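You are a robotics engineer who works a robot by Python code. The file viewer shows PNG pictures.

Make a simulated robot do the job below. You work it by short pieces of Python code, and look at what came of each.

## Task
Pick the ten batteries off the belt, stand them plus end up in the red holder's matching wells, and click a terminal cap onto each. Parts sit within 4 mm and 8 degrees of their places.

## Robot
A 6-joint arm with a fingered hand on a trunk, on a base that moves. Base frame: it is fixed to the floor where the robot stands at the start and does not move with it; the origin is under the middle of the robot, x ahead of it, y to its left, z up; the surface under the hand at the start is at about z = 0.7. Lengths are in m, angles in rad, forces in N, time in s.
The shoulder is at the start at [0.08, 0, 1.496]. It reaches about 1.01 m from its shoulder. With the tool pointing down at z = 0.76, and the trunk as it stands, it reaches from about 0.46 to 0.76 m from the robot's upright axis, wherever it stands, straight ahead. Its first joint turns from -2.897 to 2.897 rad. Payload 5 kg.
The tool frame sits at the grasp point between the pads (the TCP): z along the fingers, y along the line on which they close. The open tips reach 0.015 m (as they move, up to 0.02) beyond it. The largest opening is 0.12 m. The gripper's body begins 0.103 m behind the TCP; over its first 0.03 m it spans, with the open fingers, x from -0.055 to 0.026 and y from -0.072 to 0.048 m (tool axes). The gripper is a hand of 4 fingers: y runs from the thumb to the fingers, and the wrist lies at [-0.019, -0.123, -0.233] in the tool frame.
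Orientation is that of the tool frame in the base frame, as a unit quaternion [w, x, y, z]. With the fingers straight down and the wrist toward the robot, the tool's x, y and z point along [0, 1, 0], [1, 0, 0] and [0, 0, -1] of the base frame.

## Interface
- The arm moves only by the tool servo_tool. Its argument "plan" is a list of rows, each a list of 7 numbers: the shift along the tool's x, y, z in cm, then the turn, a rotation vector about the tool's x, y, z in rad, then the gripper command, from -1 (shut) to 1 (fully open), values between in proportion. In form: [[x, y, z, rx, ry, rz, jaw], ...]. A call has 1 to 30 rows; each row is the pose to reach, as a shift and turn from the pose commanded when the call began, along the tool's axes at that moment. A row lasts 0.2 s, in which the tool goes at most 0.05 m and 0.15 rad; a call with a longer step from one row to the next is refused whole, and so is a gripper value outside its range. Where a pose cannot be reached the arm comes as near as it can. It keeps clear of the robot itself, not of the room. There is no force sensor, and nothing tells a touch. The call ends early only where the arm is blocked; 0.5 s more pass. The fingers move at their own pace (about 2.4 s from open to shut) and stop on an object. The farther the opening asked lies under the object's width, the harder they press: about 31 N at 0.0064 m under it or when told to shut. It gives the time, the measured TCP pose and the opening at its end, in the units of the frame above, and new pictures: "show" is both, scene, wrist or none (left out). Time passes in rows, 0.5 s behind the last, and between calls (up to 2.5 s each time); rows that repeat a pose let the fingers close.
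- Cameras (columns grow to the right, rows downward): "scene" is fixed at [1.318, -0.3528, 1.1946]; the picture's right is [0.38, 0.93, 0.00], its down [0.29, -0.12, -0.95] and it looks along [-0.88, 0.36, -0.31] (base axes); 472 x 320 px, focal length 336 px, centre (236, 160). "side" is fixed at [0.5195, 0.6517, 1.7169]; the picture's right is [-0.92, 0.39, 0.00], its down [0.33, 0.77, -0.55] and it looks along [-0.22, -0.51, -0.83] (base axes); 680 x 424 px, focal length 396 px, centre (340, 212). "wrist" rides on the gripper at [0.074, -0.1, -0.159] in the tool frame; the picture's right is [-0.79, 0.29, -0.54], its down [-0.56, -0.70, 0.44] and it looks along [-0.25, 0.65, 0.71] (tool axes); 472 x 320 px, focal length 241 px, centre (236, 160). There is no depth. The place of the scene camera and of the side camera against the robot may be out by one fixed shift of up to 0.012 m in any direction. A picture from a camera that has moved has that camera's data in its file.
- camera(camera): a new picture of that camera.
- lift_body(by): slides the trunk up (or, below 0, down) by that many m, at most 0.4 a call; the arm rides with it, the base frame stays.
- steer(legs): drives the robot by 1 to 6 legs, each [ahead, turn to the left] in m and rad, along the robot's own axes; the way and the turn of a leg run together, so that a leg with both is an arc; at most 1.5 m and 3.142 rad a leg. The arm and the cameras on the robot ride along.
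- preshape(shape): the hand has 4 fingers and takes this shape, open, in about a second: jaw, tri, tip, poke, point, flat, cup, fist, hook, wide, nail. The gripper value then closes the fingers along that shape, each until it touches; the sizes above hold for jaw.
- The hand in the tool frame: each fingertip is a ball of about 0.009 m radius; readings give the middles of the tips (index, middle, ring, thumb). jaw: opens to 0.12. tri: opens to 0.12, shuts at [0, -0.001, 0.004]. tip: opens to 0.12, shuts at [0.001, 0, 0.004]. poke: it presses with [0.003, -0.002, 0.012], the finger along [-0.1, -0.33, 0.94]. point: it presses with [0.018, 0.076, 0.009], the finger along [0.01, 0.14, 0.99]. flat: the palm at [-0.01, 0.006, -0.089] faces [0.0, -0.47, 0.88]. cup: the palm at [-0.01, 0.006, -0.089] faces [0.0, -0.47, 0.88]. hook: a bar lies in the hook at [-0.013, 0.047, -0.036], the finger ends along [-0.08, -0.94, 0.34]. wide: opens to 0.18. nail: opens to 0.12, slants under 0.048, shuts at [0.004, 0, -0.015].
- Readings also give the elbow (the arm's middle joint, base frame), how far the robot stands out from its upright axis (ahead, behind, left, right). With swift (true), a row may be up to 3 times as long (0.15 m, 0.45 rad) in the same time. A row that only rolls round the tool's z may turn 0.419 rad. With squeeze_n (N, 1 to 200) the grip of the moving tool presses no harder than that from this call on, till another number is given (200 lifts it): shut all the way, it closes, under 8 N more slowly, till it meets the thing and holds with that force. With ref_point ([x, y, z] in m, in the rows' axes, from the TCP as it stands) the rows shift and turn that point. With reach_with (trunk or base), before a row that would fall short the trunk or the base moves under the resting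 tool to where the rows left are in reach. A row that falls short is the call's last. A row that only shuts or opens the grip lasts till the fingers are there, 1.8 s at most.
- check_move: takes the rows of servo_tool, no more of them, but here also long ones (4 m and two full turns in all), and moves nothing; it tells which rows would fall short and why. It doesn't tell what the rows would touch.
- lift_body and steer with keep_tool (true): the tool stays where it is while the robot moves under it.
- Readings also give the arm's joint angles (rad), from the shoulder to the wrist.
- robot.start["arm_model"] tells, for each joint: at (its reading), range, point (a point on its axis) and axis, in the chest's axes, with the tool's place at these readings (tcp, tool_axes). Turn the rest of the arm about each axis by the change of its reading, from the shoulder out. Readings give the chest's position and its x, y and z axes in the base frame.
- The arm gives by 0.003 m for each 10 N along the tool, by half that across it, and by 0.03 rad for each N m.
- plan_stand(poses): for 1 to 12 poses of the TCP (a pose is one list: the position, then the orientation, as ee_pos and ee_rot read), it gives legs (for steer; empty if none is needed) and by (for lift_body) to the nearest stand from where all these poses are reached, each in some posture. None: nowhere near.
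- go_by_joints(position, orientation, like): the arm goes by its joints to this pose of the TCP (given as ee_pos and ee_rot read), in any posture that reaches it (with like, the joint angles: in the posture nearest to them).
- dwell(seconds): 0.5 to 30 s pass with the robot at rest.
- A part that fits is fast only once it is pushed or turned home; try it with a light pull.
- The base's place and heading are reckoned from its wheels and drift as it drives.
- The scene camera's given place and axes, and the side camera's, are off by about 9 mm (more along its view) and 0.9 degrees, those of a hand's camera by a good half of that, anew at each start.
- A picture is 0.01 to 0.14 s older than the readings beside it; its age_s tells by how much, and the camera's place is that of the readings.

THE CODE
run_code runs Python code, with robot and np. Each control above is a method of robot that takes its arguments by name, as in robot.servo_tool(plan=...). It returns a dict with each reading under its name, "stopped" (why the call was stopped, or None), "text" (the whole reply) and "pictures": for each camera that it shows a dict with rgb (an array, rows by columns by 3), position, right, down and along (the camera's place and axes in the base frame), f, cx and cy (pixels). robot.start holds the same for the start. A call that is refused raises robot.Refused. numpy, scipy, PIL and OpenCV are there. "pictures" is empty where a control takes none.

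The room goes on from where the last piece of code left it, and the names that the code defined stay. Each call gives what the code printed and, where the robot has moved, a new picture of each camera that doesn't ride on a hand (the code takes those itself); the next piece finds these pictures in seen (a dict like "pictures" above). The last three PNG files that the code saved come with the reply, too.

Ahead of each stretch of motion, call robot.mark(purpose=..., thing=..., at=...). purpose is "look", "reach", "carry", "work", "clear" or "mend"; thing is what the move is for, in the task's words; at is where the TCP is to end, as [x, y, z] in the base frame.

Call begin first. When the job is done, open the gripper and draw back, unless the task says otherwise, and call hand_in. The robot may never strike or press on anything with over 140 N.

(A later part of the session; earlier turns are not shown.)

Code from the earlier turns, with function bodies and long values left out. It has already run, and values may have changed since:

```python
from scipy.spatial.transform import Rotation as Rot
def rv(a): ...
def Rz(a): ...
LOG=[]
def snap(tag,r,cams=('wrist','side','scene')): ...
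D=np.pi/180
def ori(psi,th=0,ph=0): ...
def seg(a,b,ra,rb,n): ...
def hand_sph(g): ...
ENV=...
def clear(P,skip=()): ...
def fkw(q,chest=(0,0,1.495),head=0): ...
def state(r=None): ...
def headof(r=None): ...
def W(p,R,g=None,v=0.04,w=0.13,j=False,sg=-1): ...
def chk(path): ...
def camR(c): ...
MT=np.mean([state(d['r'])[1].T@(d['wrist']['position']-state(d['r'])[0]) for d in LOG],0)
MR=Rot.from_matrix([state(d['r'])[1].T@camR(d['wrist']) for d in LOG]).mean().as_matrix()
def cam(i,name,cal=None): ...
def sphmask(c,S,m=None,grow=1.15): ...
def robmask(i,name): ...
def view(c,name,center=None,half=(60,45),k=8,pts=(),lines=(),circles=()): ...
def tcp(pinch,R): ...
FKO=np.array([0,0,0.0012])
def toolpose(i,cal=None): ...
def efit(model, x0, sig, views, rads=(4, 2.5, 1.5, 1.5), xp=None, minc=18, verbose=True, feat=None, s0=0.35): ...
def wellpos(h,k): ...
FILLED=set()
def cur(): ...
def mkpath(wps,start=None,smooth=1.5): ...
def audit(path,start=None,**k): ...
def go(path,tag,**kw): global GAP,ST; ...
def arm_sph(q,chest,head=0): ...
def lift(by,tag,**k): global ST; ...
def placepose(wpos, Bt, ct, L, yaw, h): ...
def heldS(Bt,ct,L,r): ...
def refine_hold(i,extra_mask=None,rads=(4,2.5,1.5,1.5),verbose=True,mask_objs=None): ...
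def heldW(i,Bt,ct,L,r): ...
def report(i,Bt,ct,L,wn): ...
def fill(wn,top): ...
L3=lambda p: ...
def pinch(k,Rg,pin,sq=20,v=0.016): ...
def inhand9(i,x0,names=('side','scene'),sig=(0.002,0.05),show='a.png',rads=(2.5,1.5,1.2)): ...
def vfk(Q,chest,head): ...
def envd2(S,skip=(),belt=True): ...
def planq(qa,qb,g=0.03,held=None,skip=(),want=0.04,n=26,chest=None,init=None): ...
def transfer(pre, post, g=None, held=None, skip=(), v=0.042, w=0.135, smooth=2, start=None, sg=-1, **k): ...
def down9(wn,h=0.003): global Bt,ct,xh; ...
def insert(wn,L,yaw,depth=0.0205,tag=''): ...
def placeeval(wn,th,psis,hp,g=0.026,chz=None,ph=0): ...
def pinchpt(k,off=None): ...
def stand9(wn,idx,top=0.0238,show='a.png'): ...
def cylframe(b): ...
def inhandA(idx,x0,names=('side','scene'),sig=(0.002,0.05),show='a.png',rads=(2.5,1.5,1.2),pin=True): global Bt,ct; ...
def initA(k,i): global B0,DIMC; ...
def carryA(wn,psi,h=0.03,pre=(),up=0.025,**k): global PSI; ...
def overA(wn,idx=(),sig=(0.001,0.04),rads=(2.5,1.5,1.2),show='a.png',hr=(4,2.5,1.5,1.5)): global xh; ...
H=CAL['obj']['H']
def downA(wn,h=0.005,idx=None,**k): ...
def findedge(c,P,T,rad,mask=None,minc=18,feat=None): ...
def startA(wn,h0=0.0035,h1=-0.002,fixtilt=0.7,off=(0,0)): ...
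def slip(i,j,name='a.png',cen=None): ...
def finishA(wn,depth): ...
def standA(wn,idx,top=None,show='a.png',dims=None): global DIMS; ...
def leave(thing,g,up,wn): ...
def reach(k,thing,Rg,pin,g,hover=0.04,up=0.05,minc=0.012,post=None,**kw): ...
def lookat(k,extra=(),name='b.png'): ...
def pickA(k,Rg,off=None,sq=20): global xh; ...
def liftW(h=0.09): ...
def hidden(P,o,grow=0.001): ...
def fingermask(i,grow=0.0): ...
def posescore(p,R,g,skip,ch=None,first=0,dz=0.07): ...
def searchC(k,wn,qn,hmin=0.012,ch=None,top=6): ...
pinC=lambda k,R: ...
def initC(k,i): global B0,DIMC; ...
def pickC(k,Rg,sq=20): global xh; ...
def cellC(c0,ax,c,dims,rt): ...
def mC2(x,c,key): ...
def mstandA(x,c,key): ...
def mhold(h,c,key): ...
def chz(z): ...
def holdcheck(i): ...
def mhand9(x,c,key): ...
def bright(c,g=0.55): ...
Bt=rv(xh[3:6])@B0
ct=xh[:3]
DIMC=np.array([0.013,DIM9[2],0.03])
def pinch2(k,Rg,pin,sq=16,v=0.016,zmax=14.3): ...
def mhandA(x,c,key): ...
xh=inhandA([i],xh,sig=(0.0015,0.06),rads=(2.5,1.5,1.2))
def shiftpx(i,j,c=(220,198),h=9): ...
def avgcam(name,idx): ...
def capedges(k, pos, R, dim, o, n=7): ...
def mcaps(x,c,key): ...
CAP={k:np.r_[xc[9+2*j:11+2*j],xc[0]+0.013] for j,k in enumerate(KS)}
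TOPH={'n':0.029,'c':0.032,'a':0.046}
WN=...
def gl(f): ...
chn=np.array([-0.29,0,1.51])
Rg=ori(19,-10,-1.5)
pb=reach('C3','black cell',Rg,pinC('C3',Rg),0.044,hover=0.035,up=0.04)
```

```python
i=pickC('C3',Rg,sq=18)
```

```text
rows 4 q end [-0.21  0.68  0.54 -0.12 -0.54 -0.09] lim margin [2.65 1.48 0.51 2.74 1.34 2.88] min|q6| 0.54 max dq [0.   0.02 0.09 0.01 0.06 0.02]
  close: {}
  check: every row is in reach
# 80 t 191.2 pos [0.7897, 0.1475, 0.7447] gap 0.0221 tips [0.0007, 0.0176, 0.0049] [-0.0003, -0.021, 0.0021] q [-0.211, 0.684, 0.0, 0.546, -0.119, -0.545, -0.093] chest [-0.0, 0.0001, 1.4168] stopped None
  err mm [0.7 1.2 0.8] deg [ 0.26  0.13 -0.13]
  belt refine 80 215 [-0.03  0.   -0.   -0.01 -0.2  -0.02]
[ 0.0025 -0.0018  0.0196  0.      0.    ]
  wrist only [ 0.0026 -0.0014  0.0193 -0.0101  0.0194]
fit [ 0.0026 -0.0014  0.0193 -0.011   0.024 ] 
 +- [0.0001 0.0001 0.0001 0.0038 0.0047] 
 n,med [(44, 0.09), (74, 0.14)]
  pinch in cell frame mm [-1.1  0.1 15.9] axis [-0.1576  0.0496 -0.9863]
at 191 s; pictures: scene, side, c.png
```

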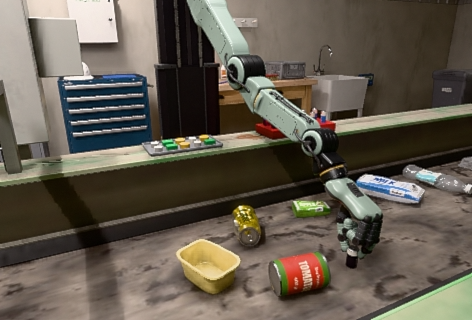

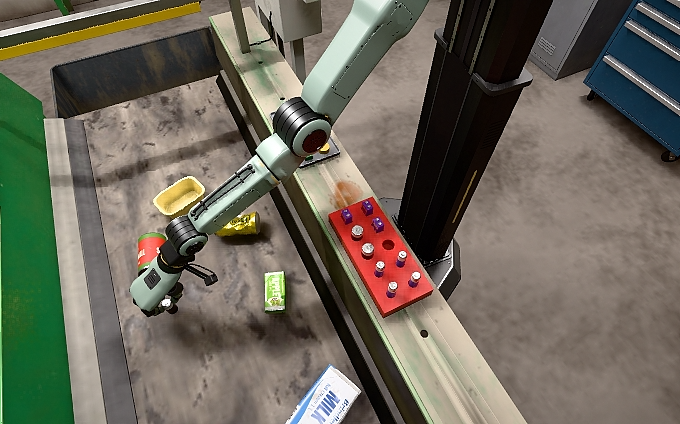

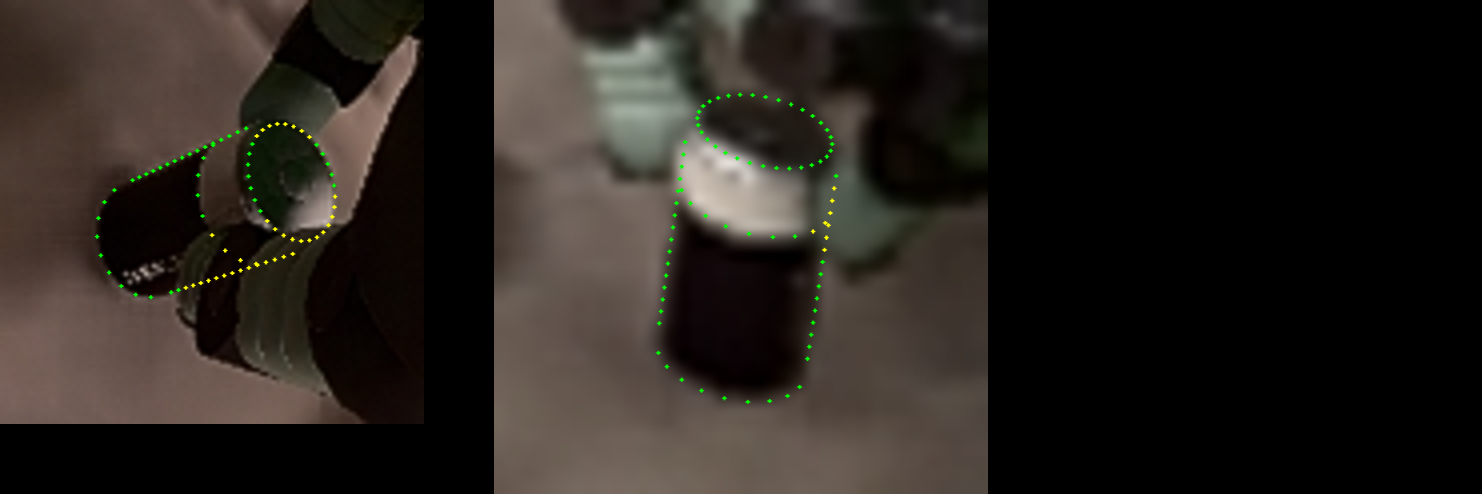

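```python
c=cam(80,'side');box=np.array([[-0.6,-0.35,0],[-0.6,0.35,0],[0,0.35,0],[0,-0.35,0],[-0.6,-0.35,0]],float)
view(c,'a.png',None,k=2,lines=[box,box+[0,0,0.3]])
p,R,ch,q=cur();hd_=heldS(Bt,ct,DIMC[1],DIMC[0]+0.001)
for d in np.arange(0,0.33,0.04):
    sh=np.array([-d,0,0.095]);hs=np.r_[hand_sph(0.022),hd_];hs=np.c_[hs[:,:3]@R.T+p+sh,hs[:,3]];c1_=clear(hs);c2_=clear(arm_sph(q,ch+sh,headof()))
    k1=min(c1_,key=c1_.get);k2=min(c2_,key=c2_.get);print(round(d,2),k1,round(c1_[k1],3),k2,round(c2_[k2],3))
```

```text
0.0 tom 0.085 bat_n1 0.2
0.04 tom 0.096 bat_n1 0.187
0.08 tom 0.115 bat_n1 0.175
0.12 apple 0.134 bat_n1 0.159
0.16 apple 0.101 bat_n1 0.144
0.2 apple 0.073 bat_n1 0.128
0.24 apple 0.055 bat_n1 0.113
0.28 bat_n1 0.036 bat_n1 0.098
0.32 bat_n1 0.012 bat_n1 0.086
at 191 s; pictures: a.png
```

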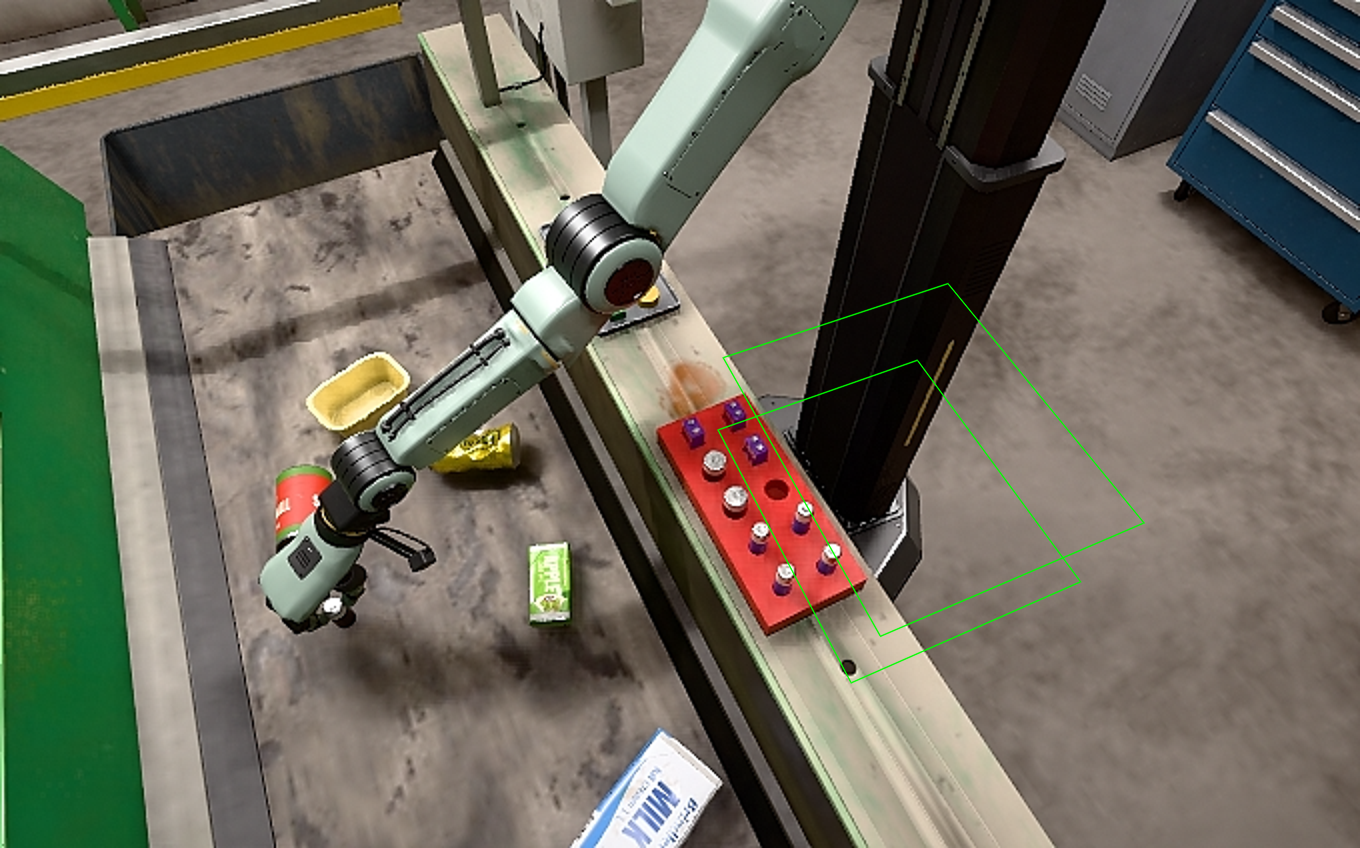

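```python
PSI=38*D;BACK=0.29;UPZ=0.093
pp,Rp=placepose(wellpos(H,'c2'),Bt,ct,DIMC[1],PSI,0.085);pp0=pp+[BACK,0,-UPZ]
pa=transfer(liftW(0.06),[W(pp0,Rp)],held=hd_);Q,wst=audit(pa,held=hd_);ok=chk(pa)
q=Q[-1];ch=cur()[2]
for d in np.arange(0,0.33,0.04):
    sh=np.array([-d,0,UPZ]);hs=np.r_[hand_sph(0.022),hd_];hs=np.c_[hs[:,:3]@Rp.T+pp0+sh,hs[:,3]];c1_=clear(hs);c2_=clear(arm_sph(q,ch+sh,headof()))
    k1=min(c1_,key=c1_.get);k2=min(c2_,key=c2_.get);print(round(d,2),k1,round(c1_[k1],3),k2,round(c2_[k2],3))
assert ok and min(v[0] for v in wst.values())>0.0 or True
print({k:v for k,v in wst.items() if v[0]<0.03})
if ok:
    robot.mark(purpose='carry',thing='black cell',at=L3(placepose(wellpos(H,'c2'),Bt,ct,DIMC[1],PSI,-0.02)[0]))
    go(pa,'C3up');lift(UPZ,'C3trunk')
    NB=len(LOG)
    r=robot.steer(legs=[[-BACK,0]]);ST=r;snap('back',r);print(r['text'])
    view(LOG[-1]['wrist'],'b.png',None,k=2,pts=mhold(H,cam(NB,'wrist'),NB)[0][mhold(H,cam(NB,'wrist'),NB)[2]])
```

```text
rows 12 q end [-0.58  0.19  2.01 -0.07 -1.49 -0.16] lim margin [2.29 1.34 0.55 2.75 0.52 2.84] min|q6| 0.55 max dq [0.05 0.06 0.18 0.01 0.14 0.02]
  close: {}
  check: every row is in reach
0.0 ledge 0.206 bat_n2 0.131
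0.04 ledge 0.174 bat_n2 0.138
0.08 holder 0.142 bat_n2 0.151
0.12 bat_c3 0.111 bat_n2 0.172
0.16 bat_c3 0.08 bat_n2 0.195
0.2 bat_c3 0.056 bat_n2 0.22
0.24 bat_c3 0.048 bat_n2 0.247
0.28 bat_a1 0.056 bat_n2 0.271
0.32 bat_a1 0.059 bat_n2 0.297
{}
# 81 t 194.1 pos [0.5449, 0.295, 0.9658] gap 0.0221 tips [0.0007, 0.0176, 0.0049] [-0.0003, -0.021, 0.0021] q [-0.579, 0.192, 0.0, 2.007, -0.079, -1.491, -0.155] chest [-0.0002, 0.0002, 1.4168] stopped None
  err mm [1.6 0.5 0.1] deg [-0.24 -0.19 -0.07]
# 82 t 195.8 pos [0.5453, 0.2955, 1.056] gap 0.0221 tips [0.0007, 0.0176, 0.0049] [-0.0003, -0.021, 0.0021] q [-0.579, 0.194, 0.0, 2.004, -0.077, -1.489, -0.155] chest [0.0006, 0.0008, 1.5078] stopped None
time_s: 198.3
ee_pos: [0.2428, 0.2963, 1.0564]
ee_rot: [0.085, 0.436, 0.896, -0.013]
finger_gap: 0.0221
shape: tip
fingertips: [[0.0007, 0.0176, 0.0049], [-0.0109, -0.0033, -0.0694], [-0.0327, -0.0052, -0.0773], [-0.0003, -0.021, 0.0021]]
joint angles: [-0.579, 0.194, 0.0, 2.005, -0.077, -1.491, -0.155]
elbow: [-0.1228, 0.0638, 1.1137]
trunk travel left (down, up): [-0.787, 0.053]
robot x, y, heading: [-0.2975, -0.0037, 0.005]
stands out: [0.595, 0.296, 0.354, 0.338]
chest position: [-0.2992, -0.0016, 1.5079]
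chest axes: [[1.0, 0.0065, 0.001], [-0.0065, 1.0, -0.0001], [-0.001, 0.0001, 1.0]]
at 198 s; pictures: scene, side, b.png
```

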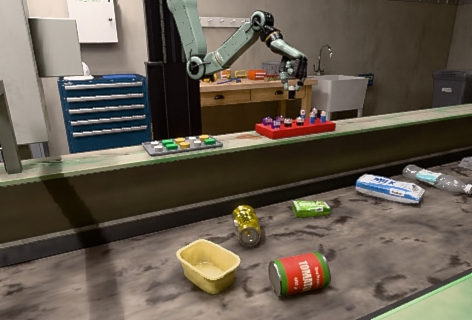

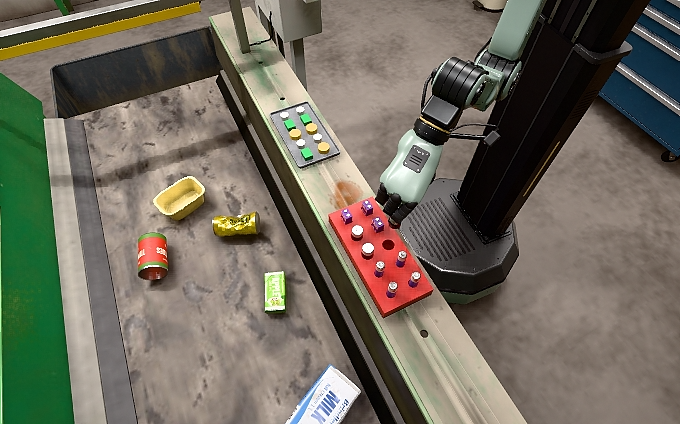

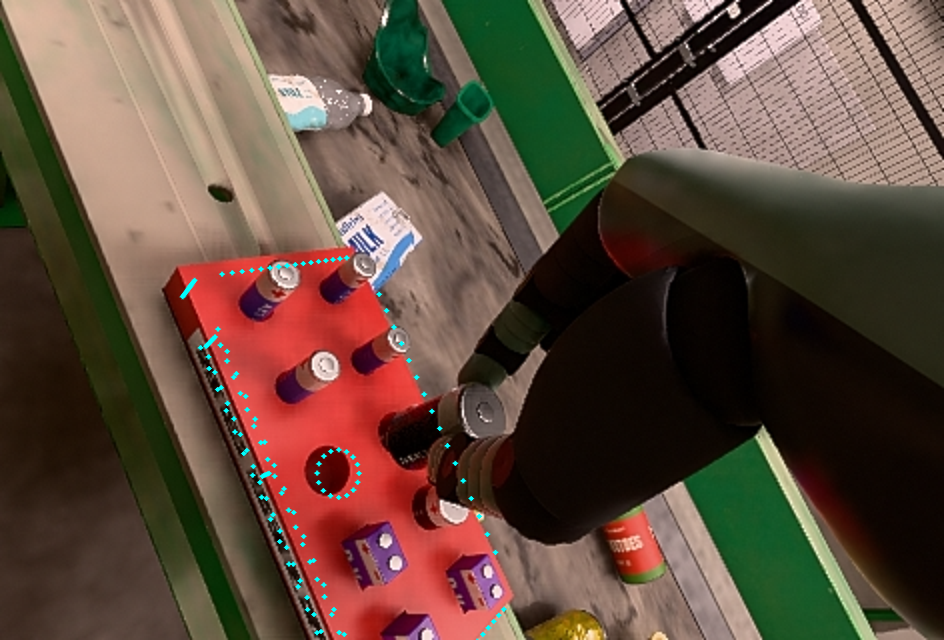

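```python
state0,headof0=state,headof
TB=197.0;OFF=np.zeros(6);OC=np.array([0.28,0.1,0.95])
print([k for k in LOG[-1]['r']])
def moved(r): return r['time_s']>TB
def offT(p,R=None):
    Ro=rv(OFF[:3]);p=OC+Ro@(np.array(p)-OC)+OFF[3:];return p if R is None else (p,Ro@R)
def state(r=None):
    r=r or ST;p,R,ch,q=state0(r)
    if moved(r): p,R=offT(p,R);ch=offT(ch)
    return p,R,ch,q
def headof(r=None):
    r=r or ST;return headof0(r)+(OFF[2] if moved(r) else 0)
def rawpose(i):
    d=LOG[i]
    if 'pose' not in d:
        c=d['wrist'];R1=camR(c)@MR.T;p1=c['position']-R1@MT;p2,R2,ch,q=state0(d['r']);p3,R3=fkw(q,ch,headof0(d['r']))
        d['pose']=(0.35*p1+0.45*p2+0.2*(p3+FKO),Rot.from_matrix([R1,R2,R3]).mean(weights=[0.4,0.3,0.3]).as_matrix());d['parts']=(p1,p2,p3+FKO)
    return offT(*d['pose']) if moved(d['r']) else d['pose']
LOG[NB].pop('pose',None);rawpose(NB);print([a.round(4) for a in LOG[NB]['parts']])
print(LOG[NB]['side']['position'],LOG[0]['side']['position'])
def holdmask(i,objs=()):
    mk=robmask(i,'wrist');S=list(objs);c=cam(i,'wrist')
    for k in FILLED:
        w=wellpos(H,k);S+=seg(w,w+[0,0,0.042 if k[0]=='a' else 0.026],*([0.012]*2 if k[0]=='a' else[0.017]*2),4)
    return sphmask(c,np.array(S),mk,grow=1.0)
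i=NB
for it,rads in enumerate([(9,7,5,3,2),(3,2,1.5,1.5)]):
    c=cam(i,'wrist');p,R=toolpose(i);mk=holdmask(i,heldW(i,Bt,ct,DIMC[1],DIMC[0]+0.004))
    def m2(e,c_,k_):
        P,T,K=mhold(H,c_,k_);R_=rv(e[:3]);return OC+(P-OC)@R_.T+e[3:],T@R_.T,K
    e=efit(m2,np.zeros(6),[0.0012,0.0012,0.01,0.01,0.01,0.001],[(c,mk,i)],rads=rads,minc=14);OFF=OFF-e;print('OFF',OFF*1000)
c=cam(i,'wrist');P,T,K=mhold(H,c,i);view(c,'b.png',(170,220),(110,105),6,pts=P[efit.obs[0][2]])
```

```text
['stopped', 'time_s', 'ee_pos', 'ee_rot', 'finger_gap', 'shape', 'fingertips', 'joint angles', 'elbow', 'trunk travel left (down, up)', 'robot x, y, heading', 'stands out', 'chest position', 'chest axes']
[array([0.2426, 0.2961, 1.0589]), array([0.2428, 0.2963, 1.0564]), array([0.243 , 0.2965, 1.059 ])]
[0.5195 0.6517 1.7169] [0.5195 0.6517 1.7169]
fit [-0.0001  0.0001  0.0064 -0.0037  0.0029 -0.0006] 
 +- [0.0011 0.0011 0.0011 0.0003 0.0001 0.0003] 
 n,med [(129, 0.11)]
OFF [ 0.1136 -0.0982 -6.4405  3.736  -2.8764  0.6166]
fit [ 0.0001  0.0001  0.0003  0.0001  0.     -0.0001] 
 +- [0.001  0.0011 0.001  0.0002 0.0001 0.0003] 
 n,med [(127, 0.11)]
OFF [ 0.034  -0.1984 -6.7139  3.6382 -2.8842  0.7035]
at 198 s; pictures: b.png
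```

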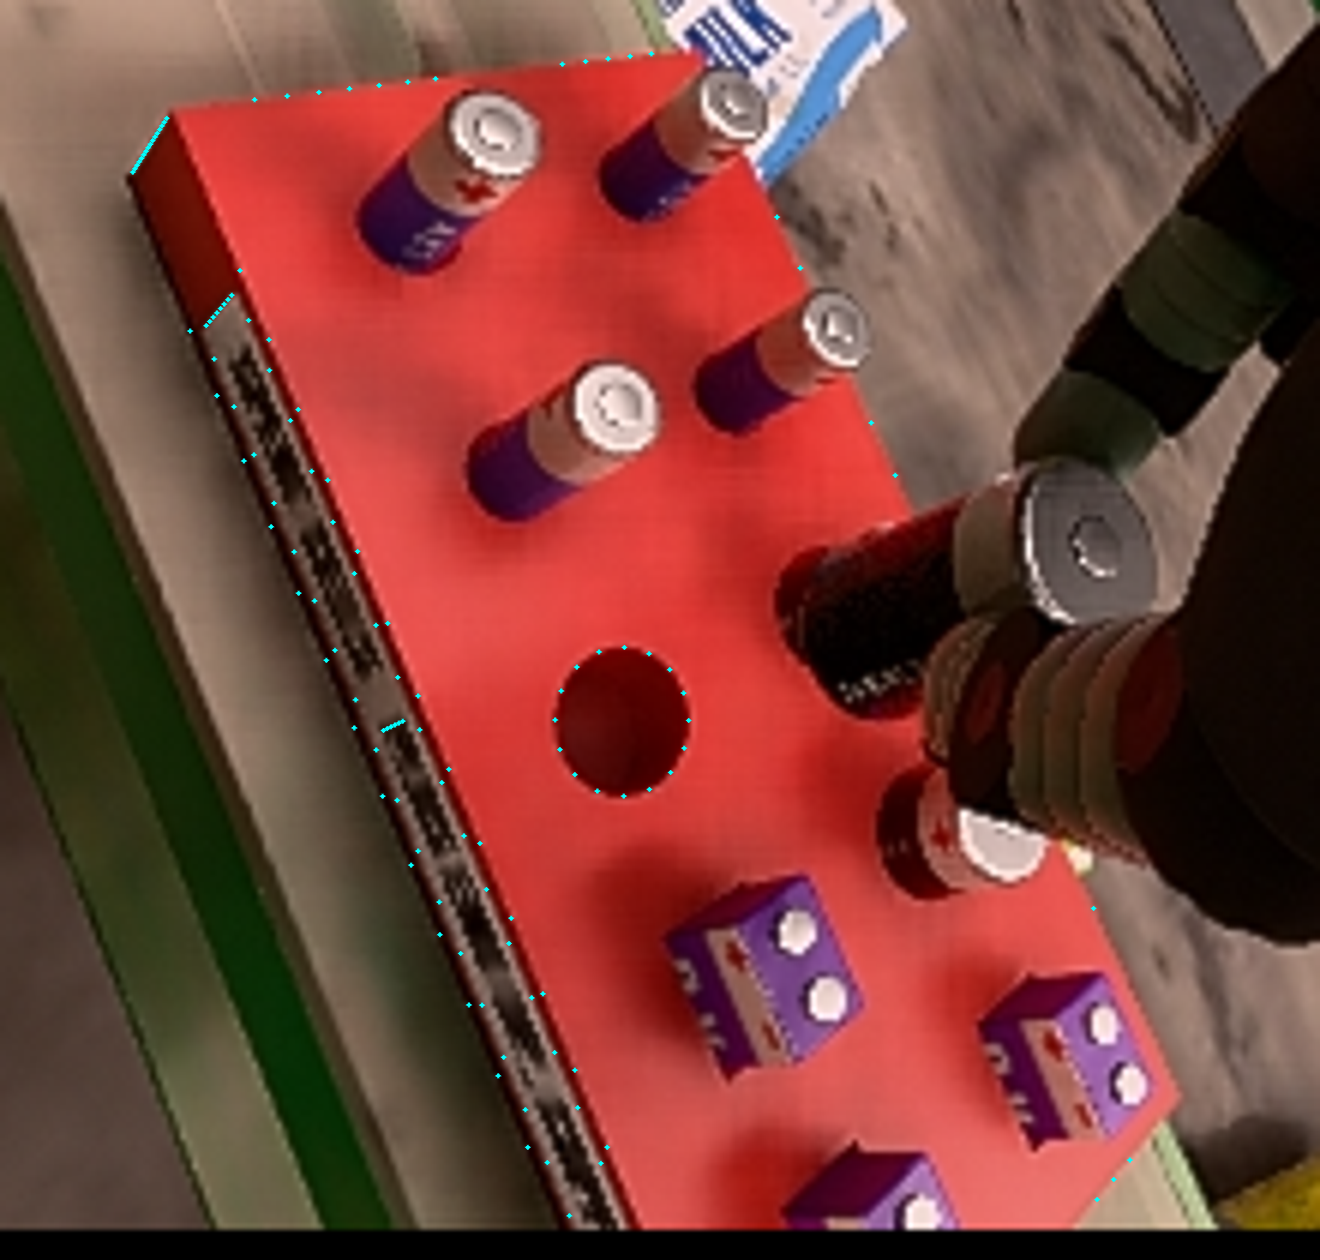

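```python
refine_hold(i,mask_objs=heldW(i,Bt,ct,DIMC[1],DIMC[0]+0.004))
xh=inhandA([i],xh,names=('scene',),sig=(0.001,0.03),rads=(2,1.5,1.2));report(i,Bt,ct,DIMC[1],'c2')
pp,Rp=placepose(wellpos(H,'c2'),Bt,ct,DIMC[1],PSI,0.006)
pa=mkpath([W(pp+[0,0,0.035],Rp,v=0.028),W(pp+[0,0,0.008],Rp,v=0.014),W(pp,Rp,v=0.007)],smooth=1);audit(pa);assert chk(pa)
go(pa,'c2near');e=overA('c2',sig=(0.001,0.03),rads=(1.5,1.2),hr=(3,2,1.5,1.5))
```

```text
camfit 83 [ 0.1  0.1  0.   0.  -0.  -0. ] 127 0.11
  wrist only [ 0.0027 -0.0021  0.0186 -0.0071 -0.0057]
fit [ 0.0024 -0.0015  0.0196 -0.0073  0.0065] 
 +- [0.0002 0.0002 0.0003 0.0065 0.0068] 
 n,med [(45, 0.39), (43, 0.19)]
  pinch in cell frame mm [-0.7  0.4 16.2] axis [-0.1614  0.0321 -0.9864]
  bottom-well mm [-4.67 -0.54 83.89] tilt deg [-0.9  -0.51] yaw -55.58
rows 6 q end [-0.57  0.14  1.84 -0.08 -1.29 -0.15] lim margin [2.28 1.29 0.59 2.79 0.55 2.85] min|q6| 1.29 max dq [0.   0.01 0.06 0.   0.06 0.  ]
  close: {('hand', 'bat_c3'): (0.025, 5), ('hand', 'bat_n3'): (0.027, 5), ('hand', 'bat_a1'): (0.026, 5)}
  check: every row is in reach
# 84 t 199.8 pos [0.2476, 0.2979, 0.9791] gap 0.0221 tips [0.0007, 0.0176, 0.0049] [-0.0003, -0.021, 0.0021] q [-0.576, 0.14, 0.0, 1.838, -0.077, -1.29, -0.141] chest [-0.2975, -0.0017, 1.5081] stopped None
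  err mm [-0.   0.5 -0.3] deg [ 0.    0.15 -0.11]
  bottom-well mm [-0.1   0.47  5.73] tilt deg [ 0.15 -0.01] yaw -55.61
  camfit 84 [-0.1 -0.2  0.2  0.7 -0.4  0.1] 109 0.09
  sd [0.9714 1.0629 0.7121 0.1127 0.124  0.1942]
  wrist only [ 0.002  -0.0015  0.0194 -0.0143 -0.0214]
fit [ 0.0016 -0.0006  0.0207 -0.0141 -0.0127] 
 +- [0.0001 0.0002 0.0004 0.0053 0.0068] 
 n,med [(45, 0.25), (11, 0.88), (41, 0.65)]
  pinch in cell frame mm [-1.3  1.2 17.2] axis [-0.1548  0.0129 -0.9879]
  bottom-well mm [1.02 0.73 4.74] tilt deg [-0.97 -0.32] yaw -55.62
at 200 s; pictures: scene, side, a.png, b.png
```

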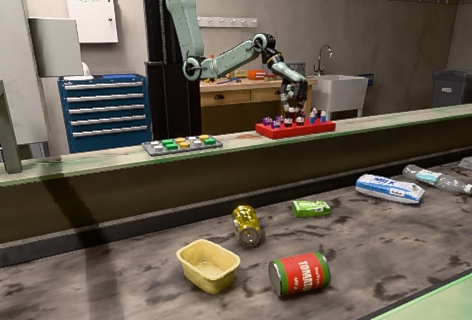

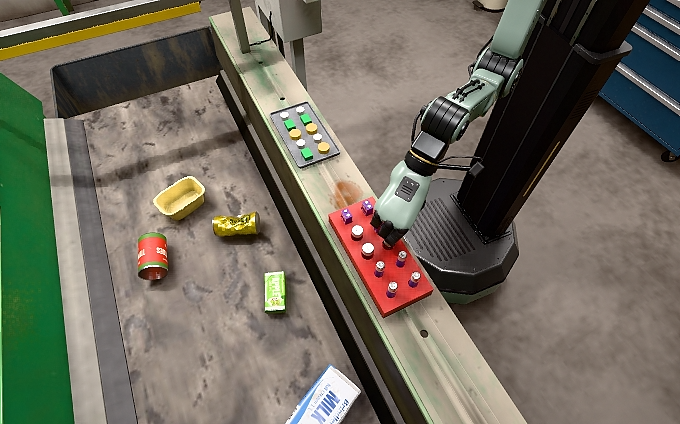

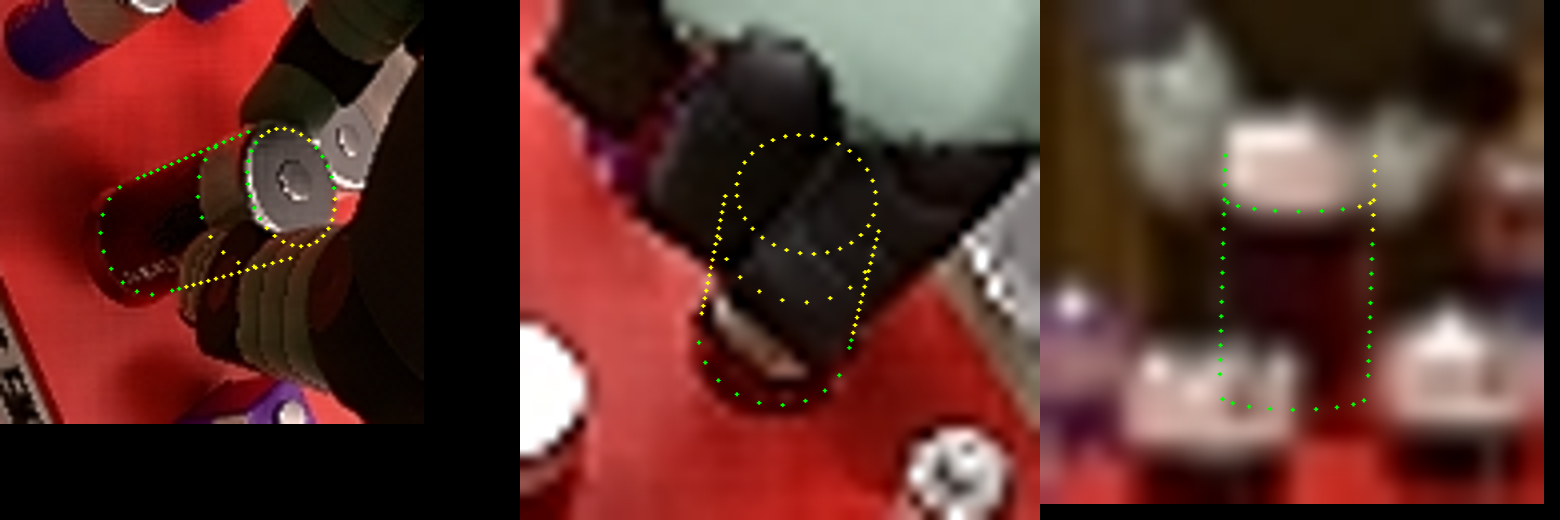

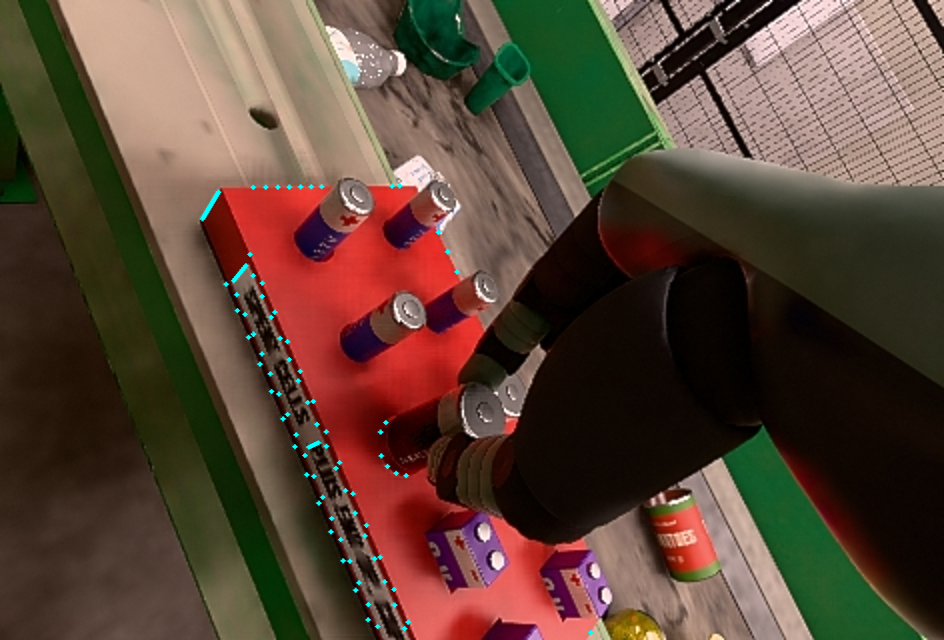

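```python
i=len(LOG)-1;print(shiftpx(80,i,(238,204),12),shiftpx(83,i,(238,204),12))
xh=inhandA([83,i],np.array([0.0026,-0.0014,0.0193,-0.011,0.02]),names=(),sig=(0.0004,0.012),rads=(1.5,1.2),show=None);e=report(i,Bt,ct,DIMC[1],'c2')
i0=i
i=startA('c2',h0=0.003,h1=-0.0035,off=tuple(0.3*(Rz(H[3])@e)[:2]),fixtilt=0.4);refine_hold(i,mask_objs=heldW(i,Bt,ct,DIMC[1],DIMC[0]+0.004));report(i,Bt,ct,DIMC[1],'c2');print(shiftpx(i0,i,(238,204),12));slip(i0,i)
```

```text
(array([ 7.  , -7.75]), 0.41004934906959534) (array([0., 0.]), 0.9218249320983887)
  wrist only [ 0.0022 -0.0014  0.0194 -0.0205 -0.0046]
fit [ 0.0022 -0.0015  0.0193 -0.0199 -0.0041] 
 +- [0.0001 0.0002 0.0003 0.0039 0.0051] 
 n,med [(45, 0.33), (45, 0.29)]
  pinch in cell frame mm [-0.6  0.3 15.9] axis [-0.149   0.0214 -0.9886]
  bottom-well mm [-0.25  0.67  5.96] tilt deg [-0.75  0.23] yaw -55.63
# 85 t 201.0 pos [0.2492, 0.2968, 0.9695] gap 0.0221 tips [0.0007, 0.0176, 0.0049] [-0.0003, -0.021, 0.0021] q [-0.572, 0.131, 0.0, 1.815, -0.073, -1.258, -0.143] chest [-0.2975, -0.0017, 1.5081] stopped None
  err mm [ 1.  -1.6 -0.7] deg [ 0.03 -0.33  0.03]
  bottom-well mm [ 1.04 -1.42 -4.2 ] tilt deg [-0.79  0.13] yaw -55.6
  camfit 85 [ 0.1  0.2  0.1  0.4 -0.3  0.5] 100 0.11
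  bottom-well mm [ 0.71 -1.08 -4.68] tilt deg [-0.8   0.14] yaw -55.61
(array([ 0.  , -0.25]), 0.8783168196678162)
at 201 s; pictures: scene, side, a.png
```

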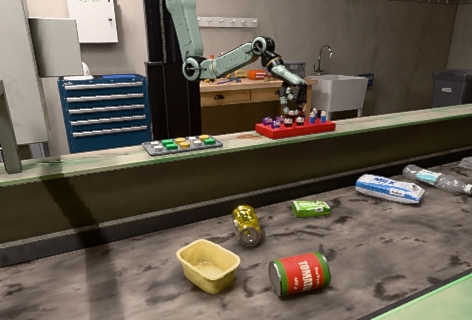

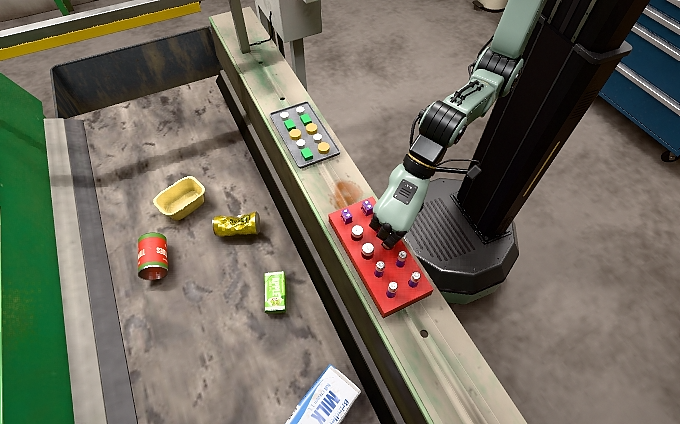

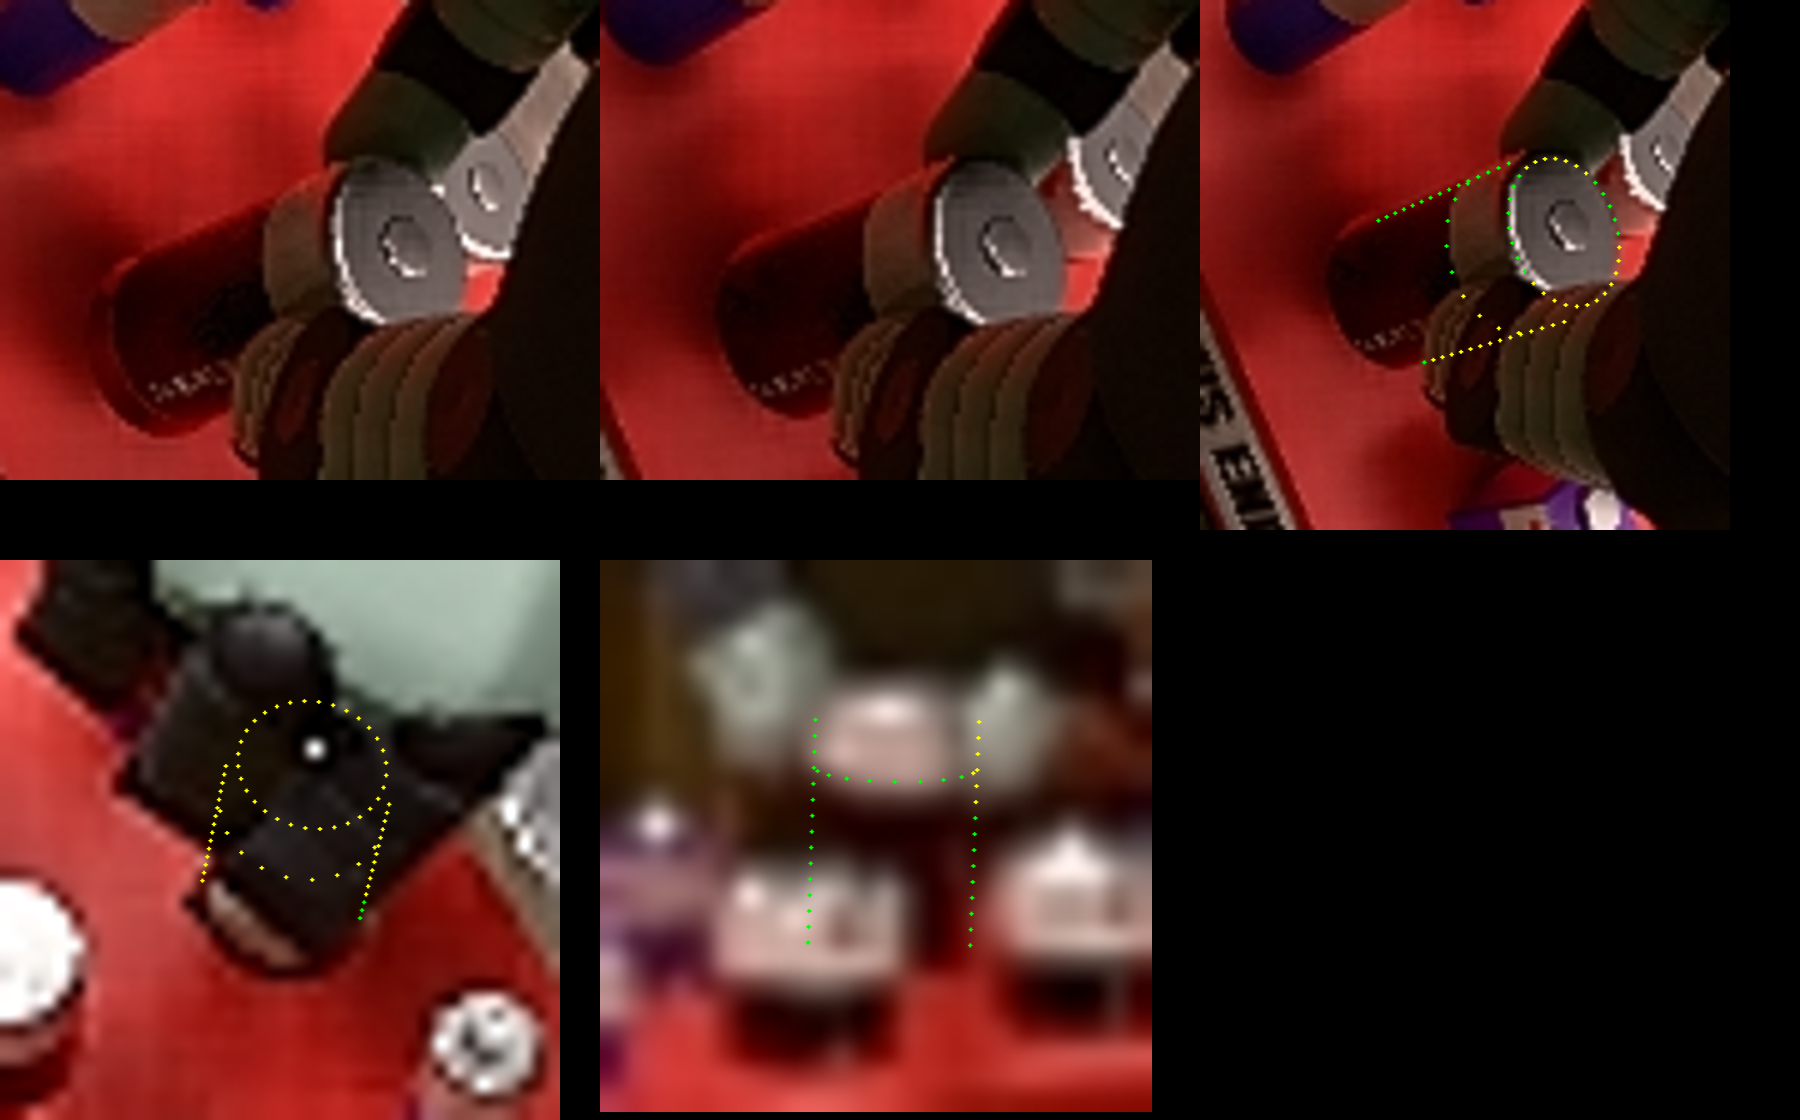

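```python
i0=len(LOG)-1
i=finishA('c2',0.0208);s=shiftpx(i0,i,(238,204),12);print(s);slip(i0,i,'c.png')
if np.abs(s[0]).max()<1.1:
    fill('c2',0.029);i=leave('black cell',0.036,0.05,'c2');xs=standA('c2',[i]);view(cam(i,'wrist'),'b.png',None,k=3)
```

```text
# 86 t 202.3 pos [0.2488, 0.2983, 0.9547] gap 0.0221 tips [0.0007, 0.0176, 0.0049] [-0.0003, -0.021, 0.0021] q [-0.571, 0.129, 0.0, 1.775, -0.07, -1.22, -0.138] chest [-0.2975, -0.0018, 1.5081] stopped None
  err mm [1.  0.5 1.9] deg [ 0.09 -0.09  0.01]
  bottom-well mm [  1.12   0.52 -18.88] tilt deg [-0.33 -0.04] yaw -55.61
(array([0., 0.]), 0.9824990034103394)
rows 4 q end [-0.57  0.16  1.88 -0.07 -1.36 -0.15] lim margin [2.29 1.28 0.68 2.79 0.64 2.85] min|q6| 1.22 max dq [0.   0.02 0.05 0.   0.07 0.01]
  close: {('hand', 'holder'): (0.012, 0), ('hand', 'bat_a2'): (0.017, 0), ('hand', 'bat_c3'): (0.012, 0), ('hand', 'bat_n3'): (0.018, 0), ('hand', 'bat_a1'): (0.02, 0)}
  check: every row is in reach
# 87 t 204.3 pos [0.2508, 0.297, 1.0032] gap 0.0371 tips [0.0015, 0.0275, 0.0048] [0.0001, -0.0282, 0.0029] q [-0.567, 0.168, 0.0, 1.88, -0.063, -1.372, -0.15] chest [-0.2974, -0.0017, 1.5081] stopped None
  err mm [ 0.9 -1.2 -1.3] deg [-0.12  0.44 -0.09]
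  camfit 87 [-0.2 -0.1 -0.3  0.7 -0.8 -0.3] 103 0.09
c2 top-well mm [-0.9  0.5 27.3] tilt [ 1.3 -3.3]
at 204 s; pictures: scene, side, c.png, a.png, b.png
```

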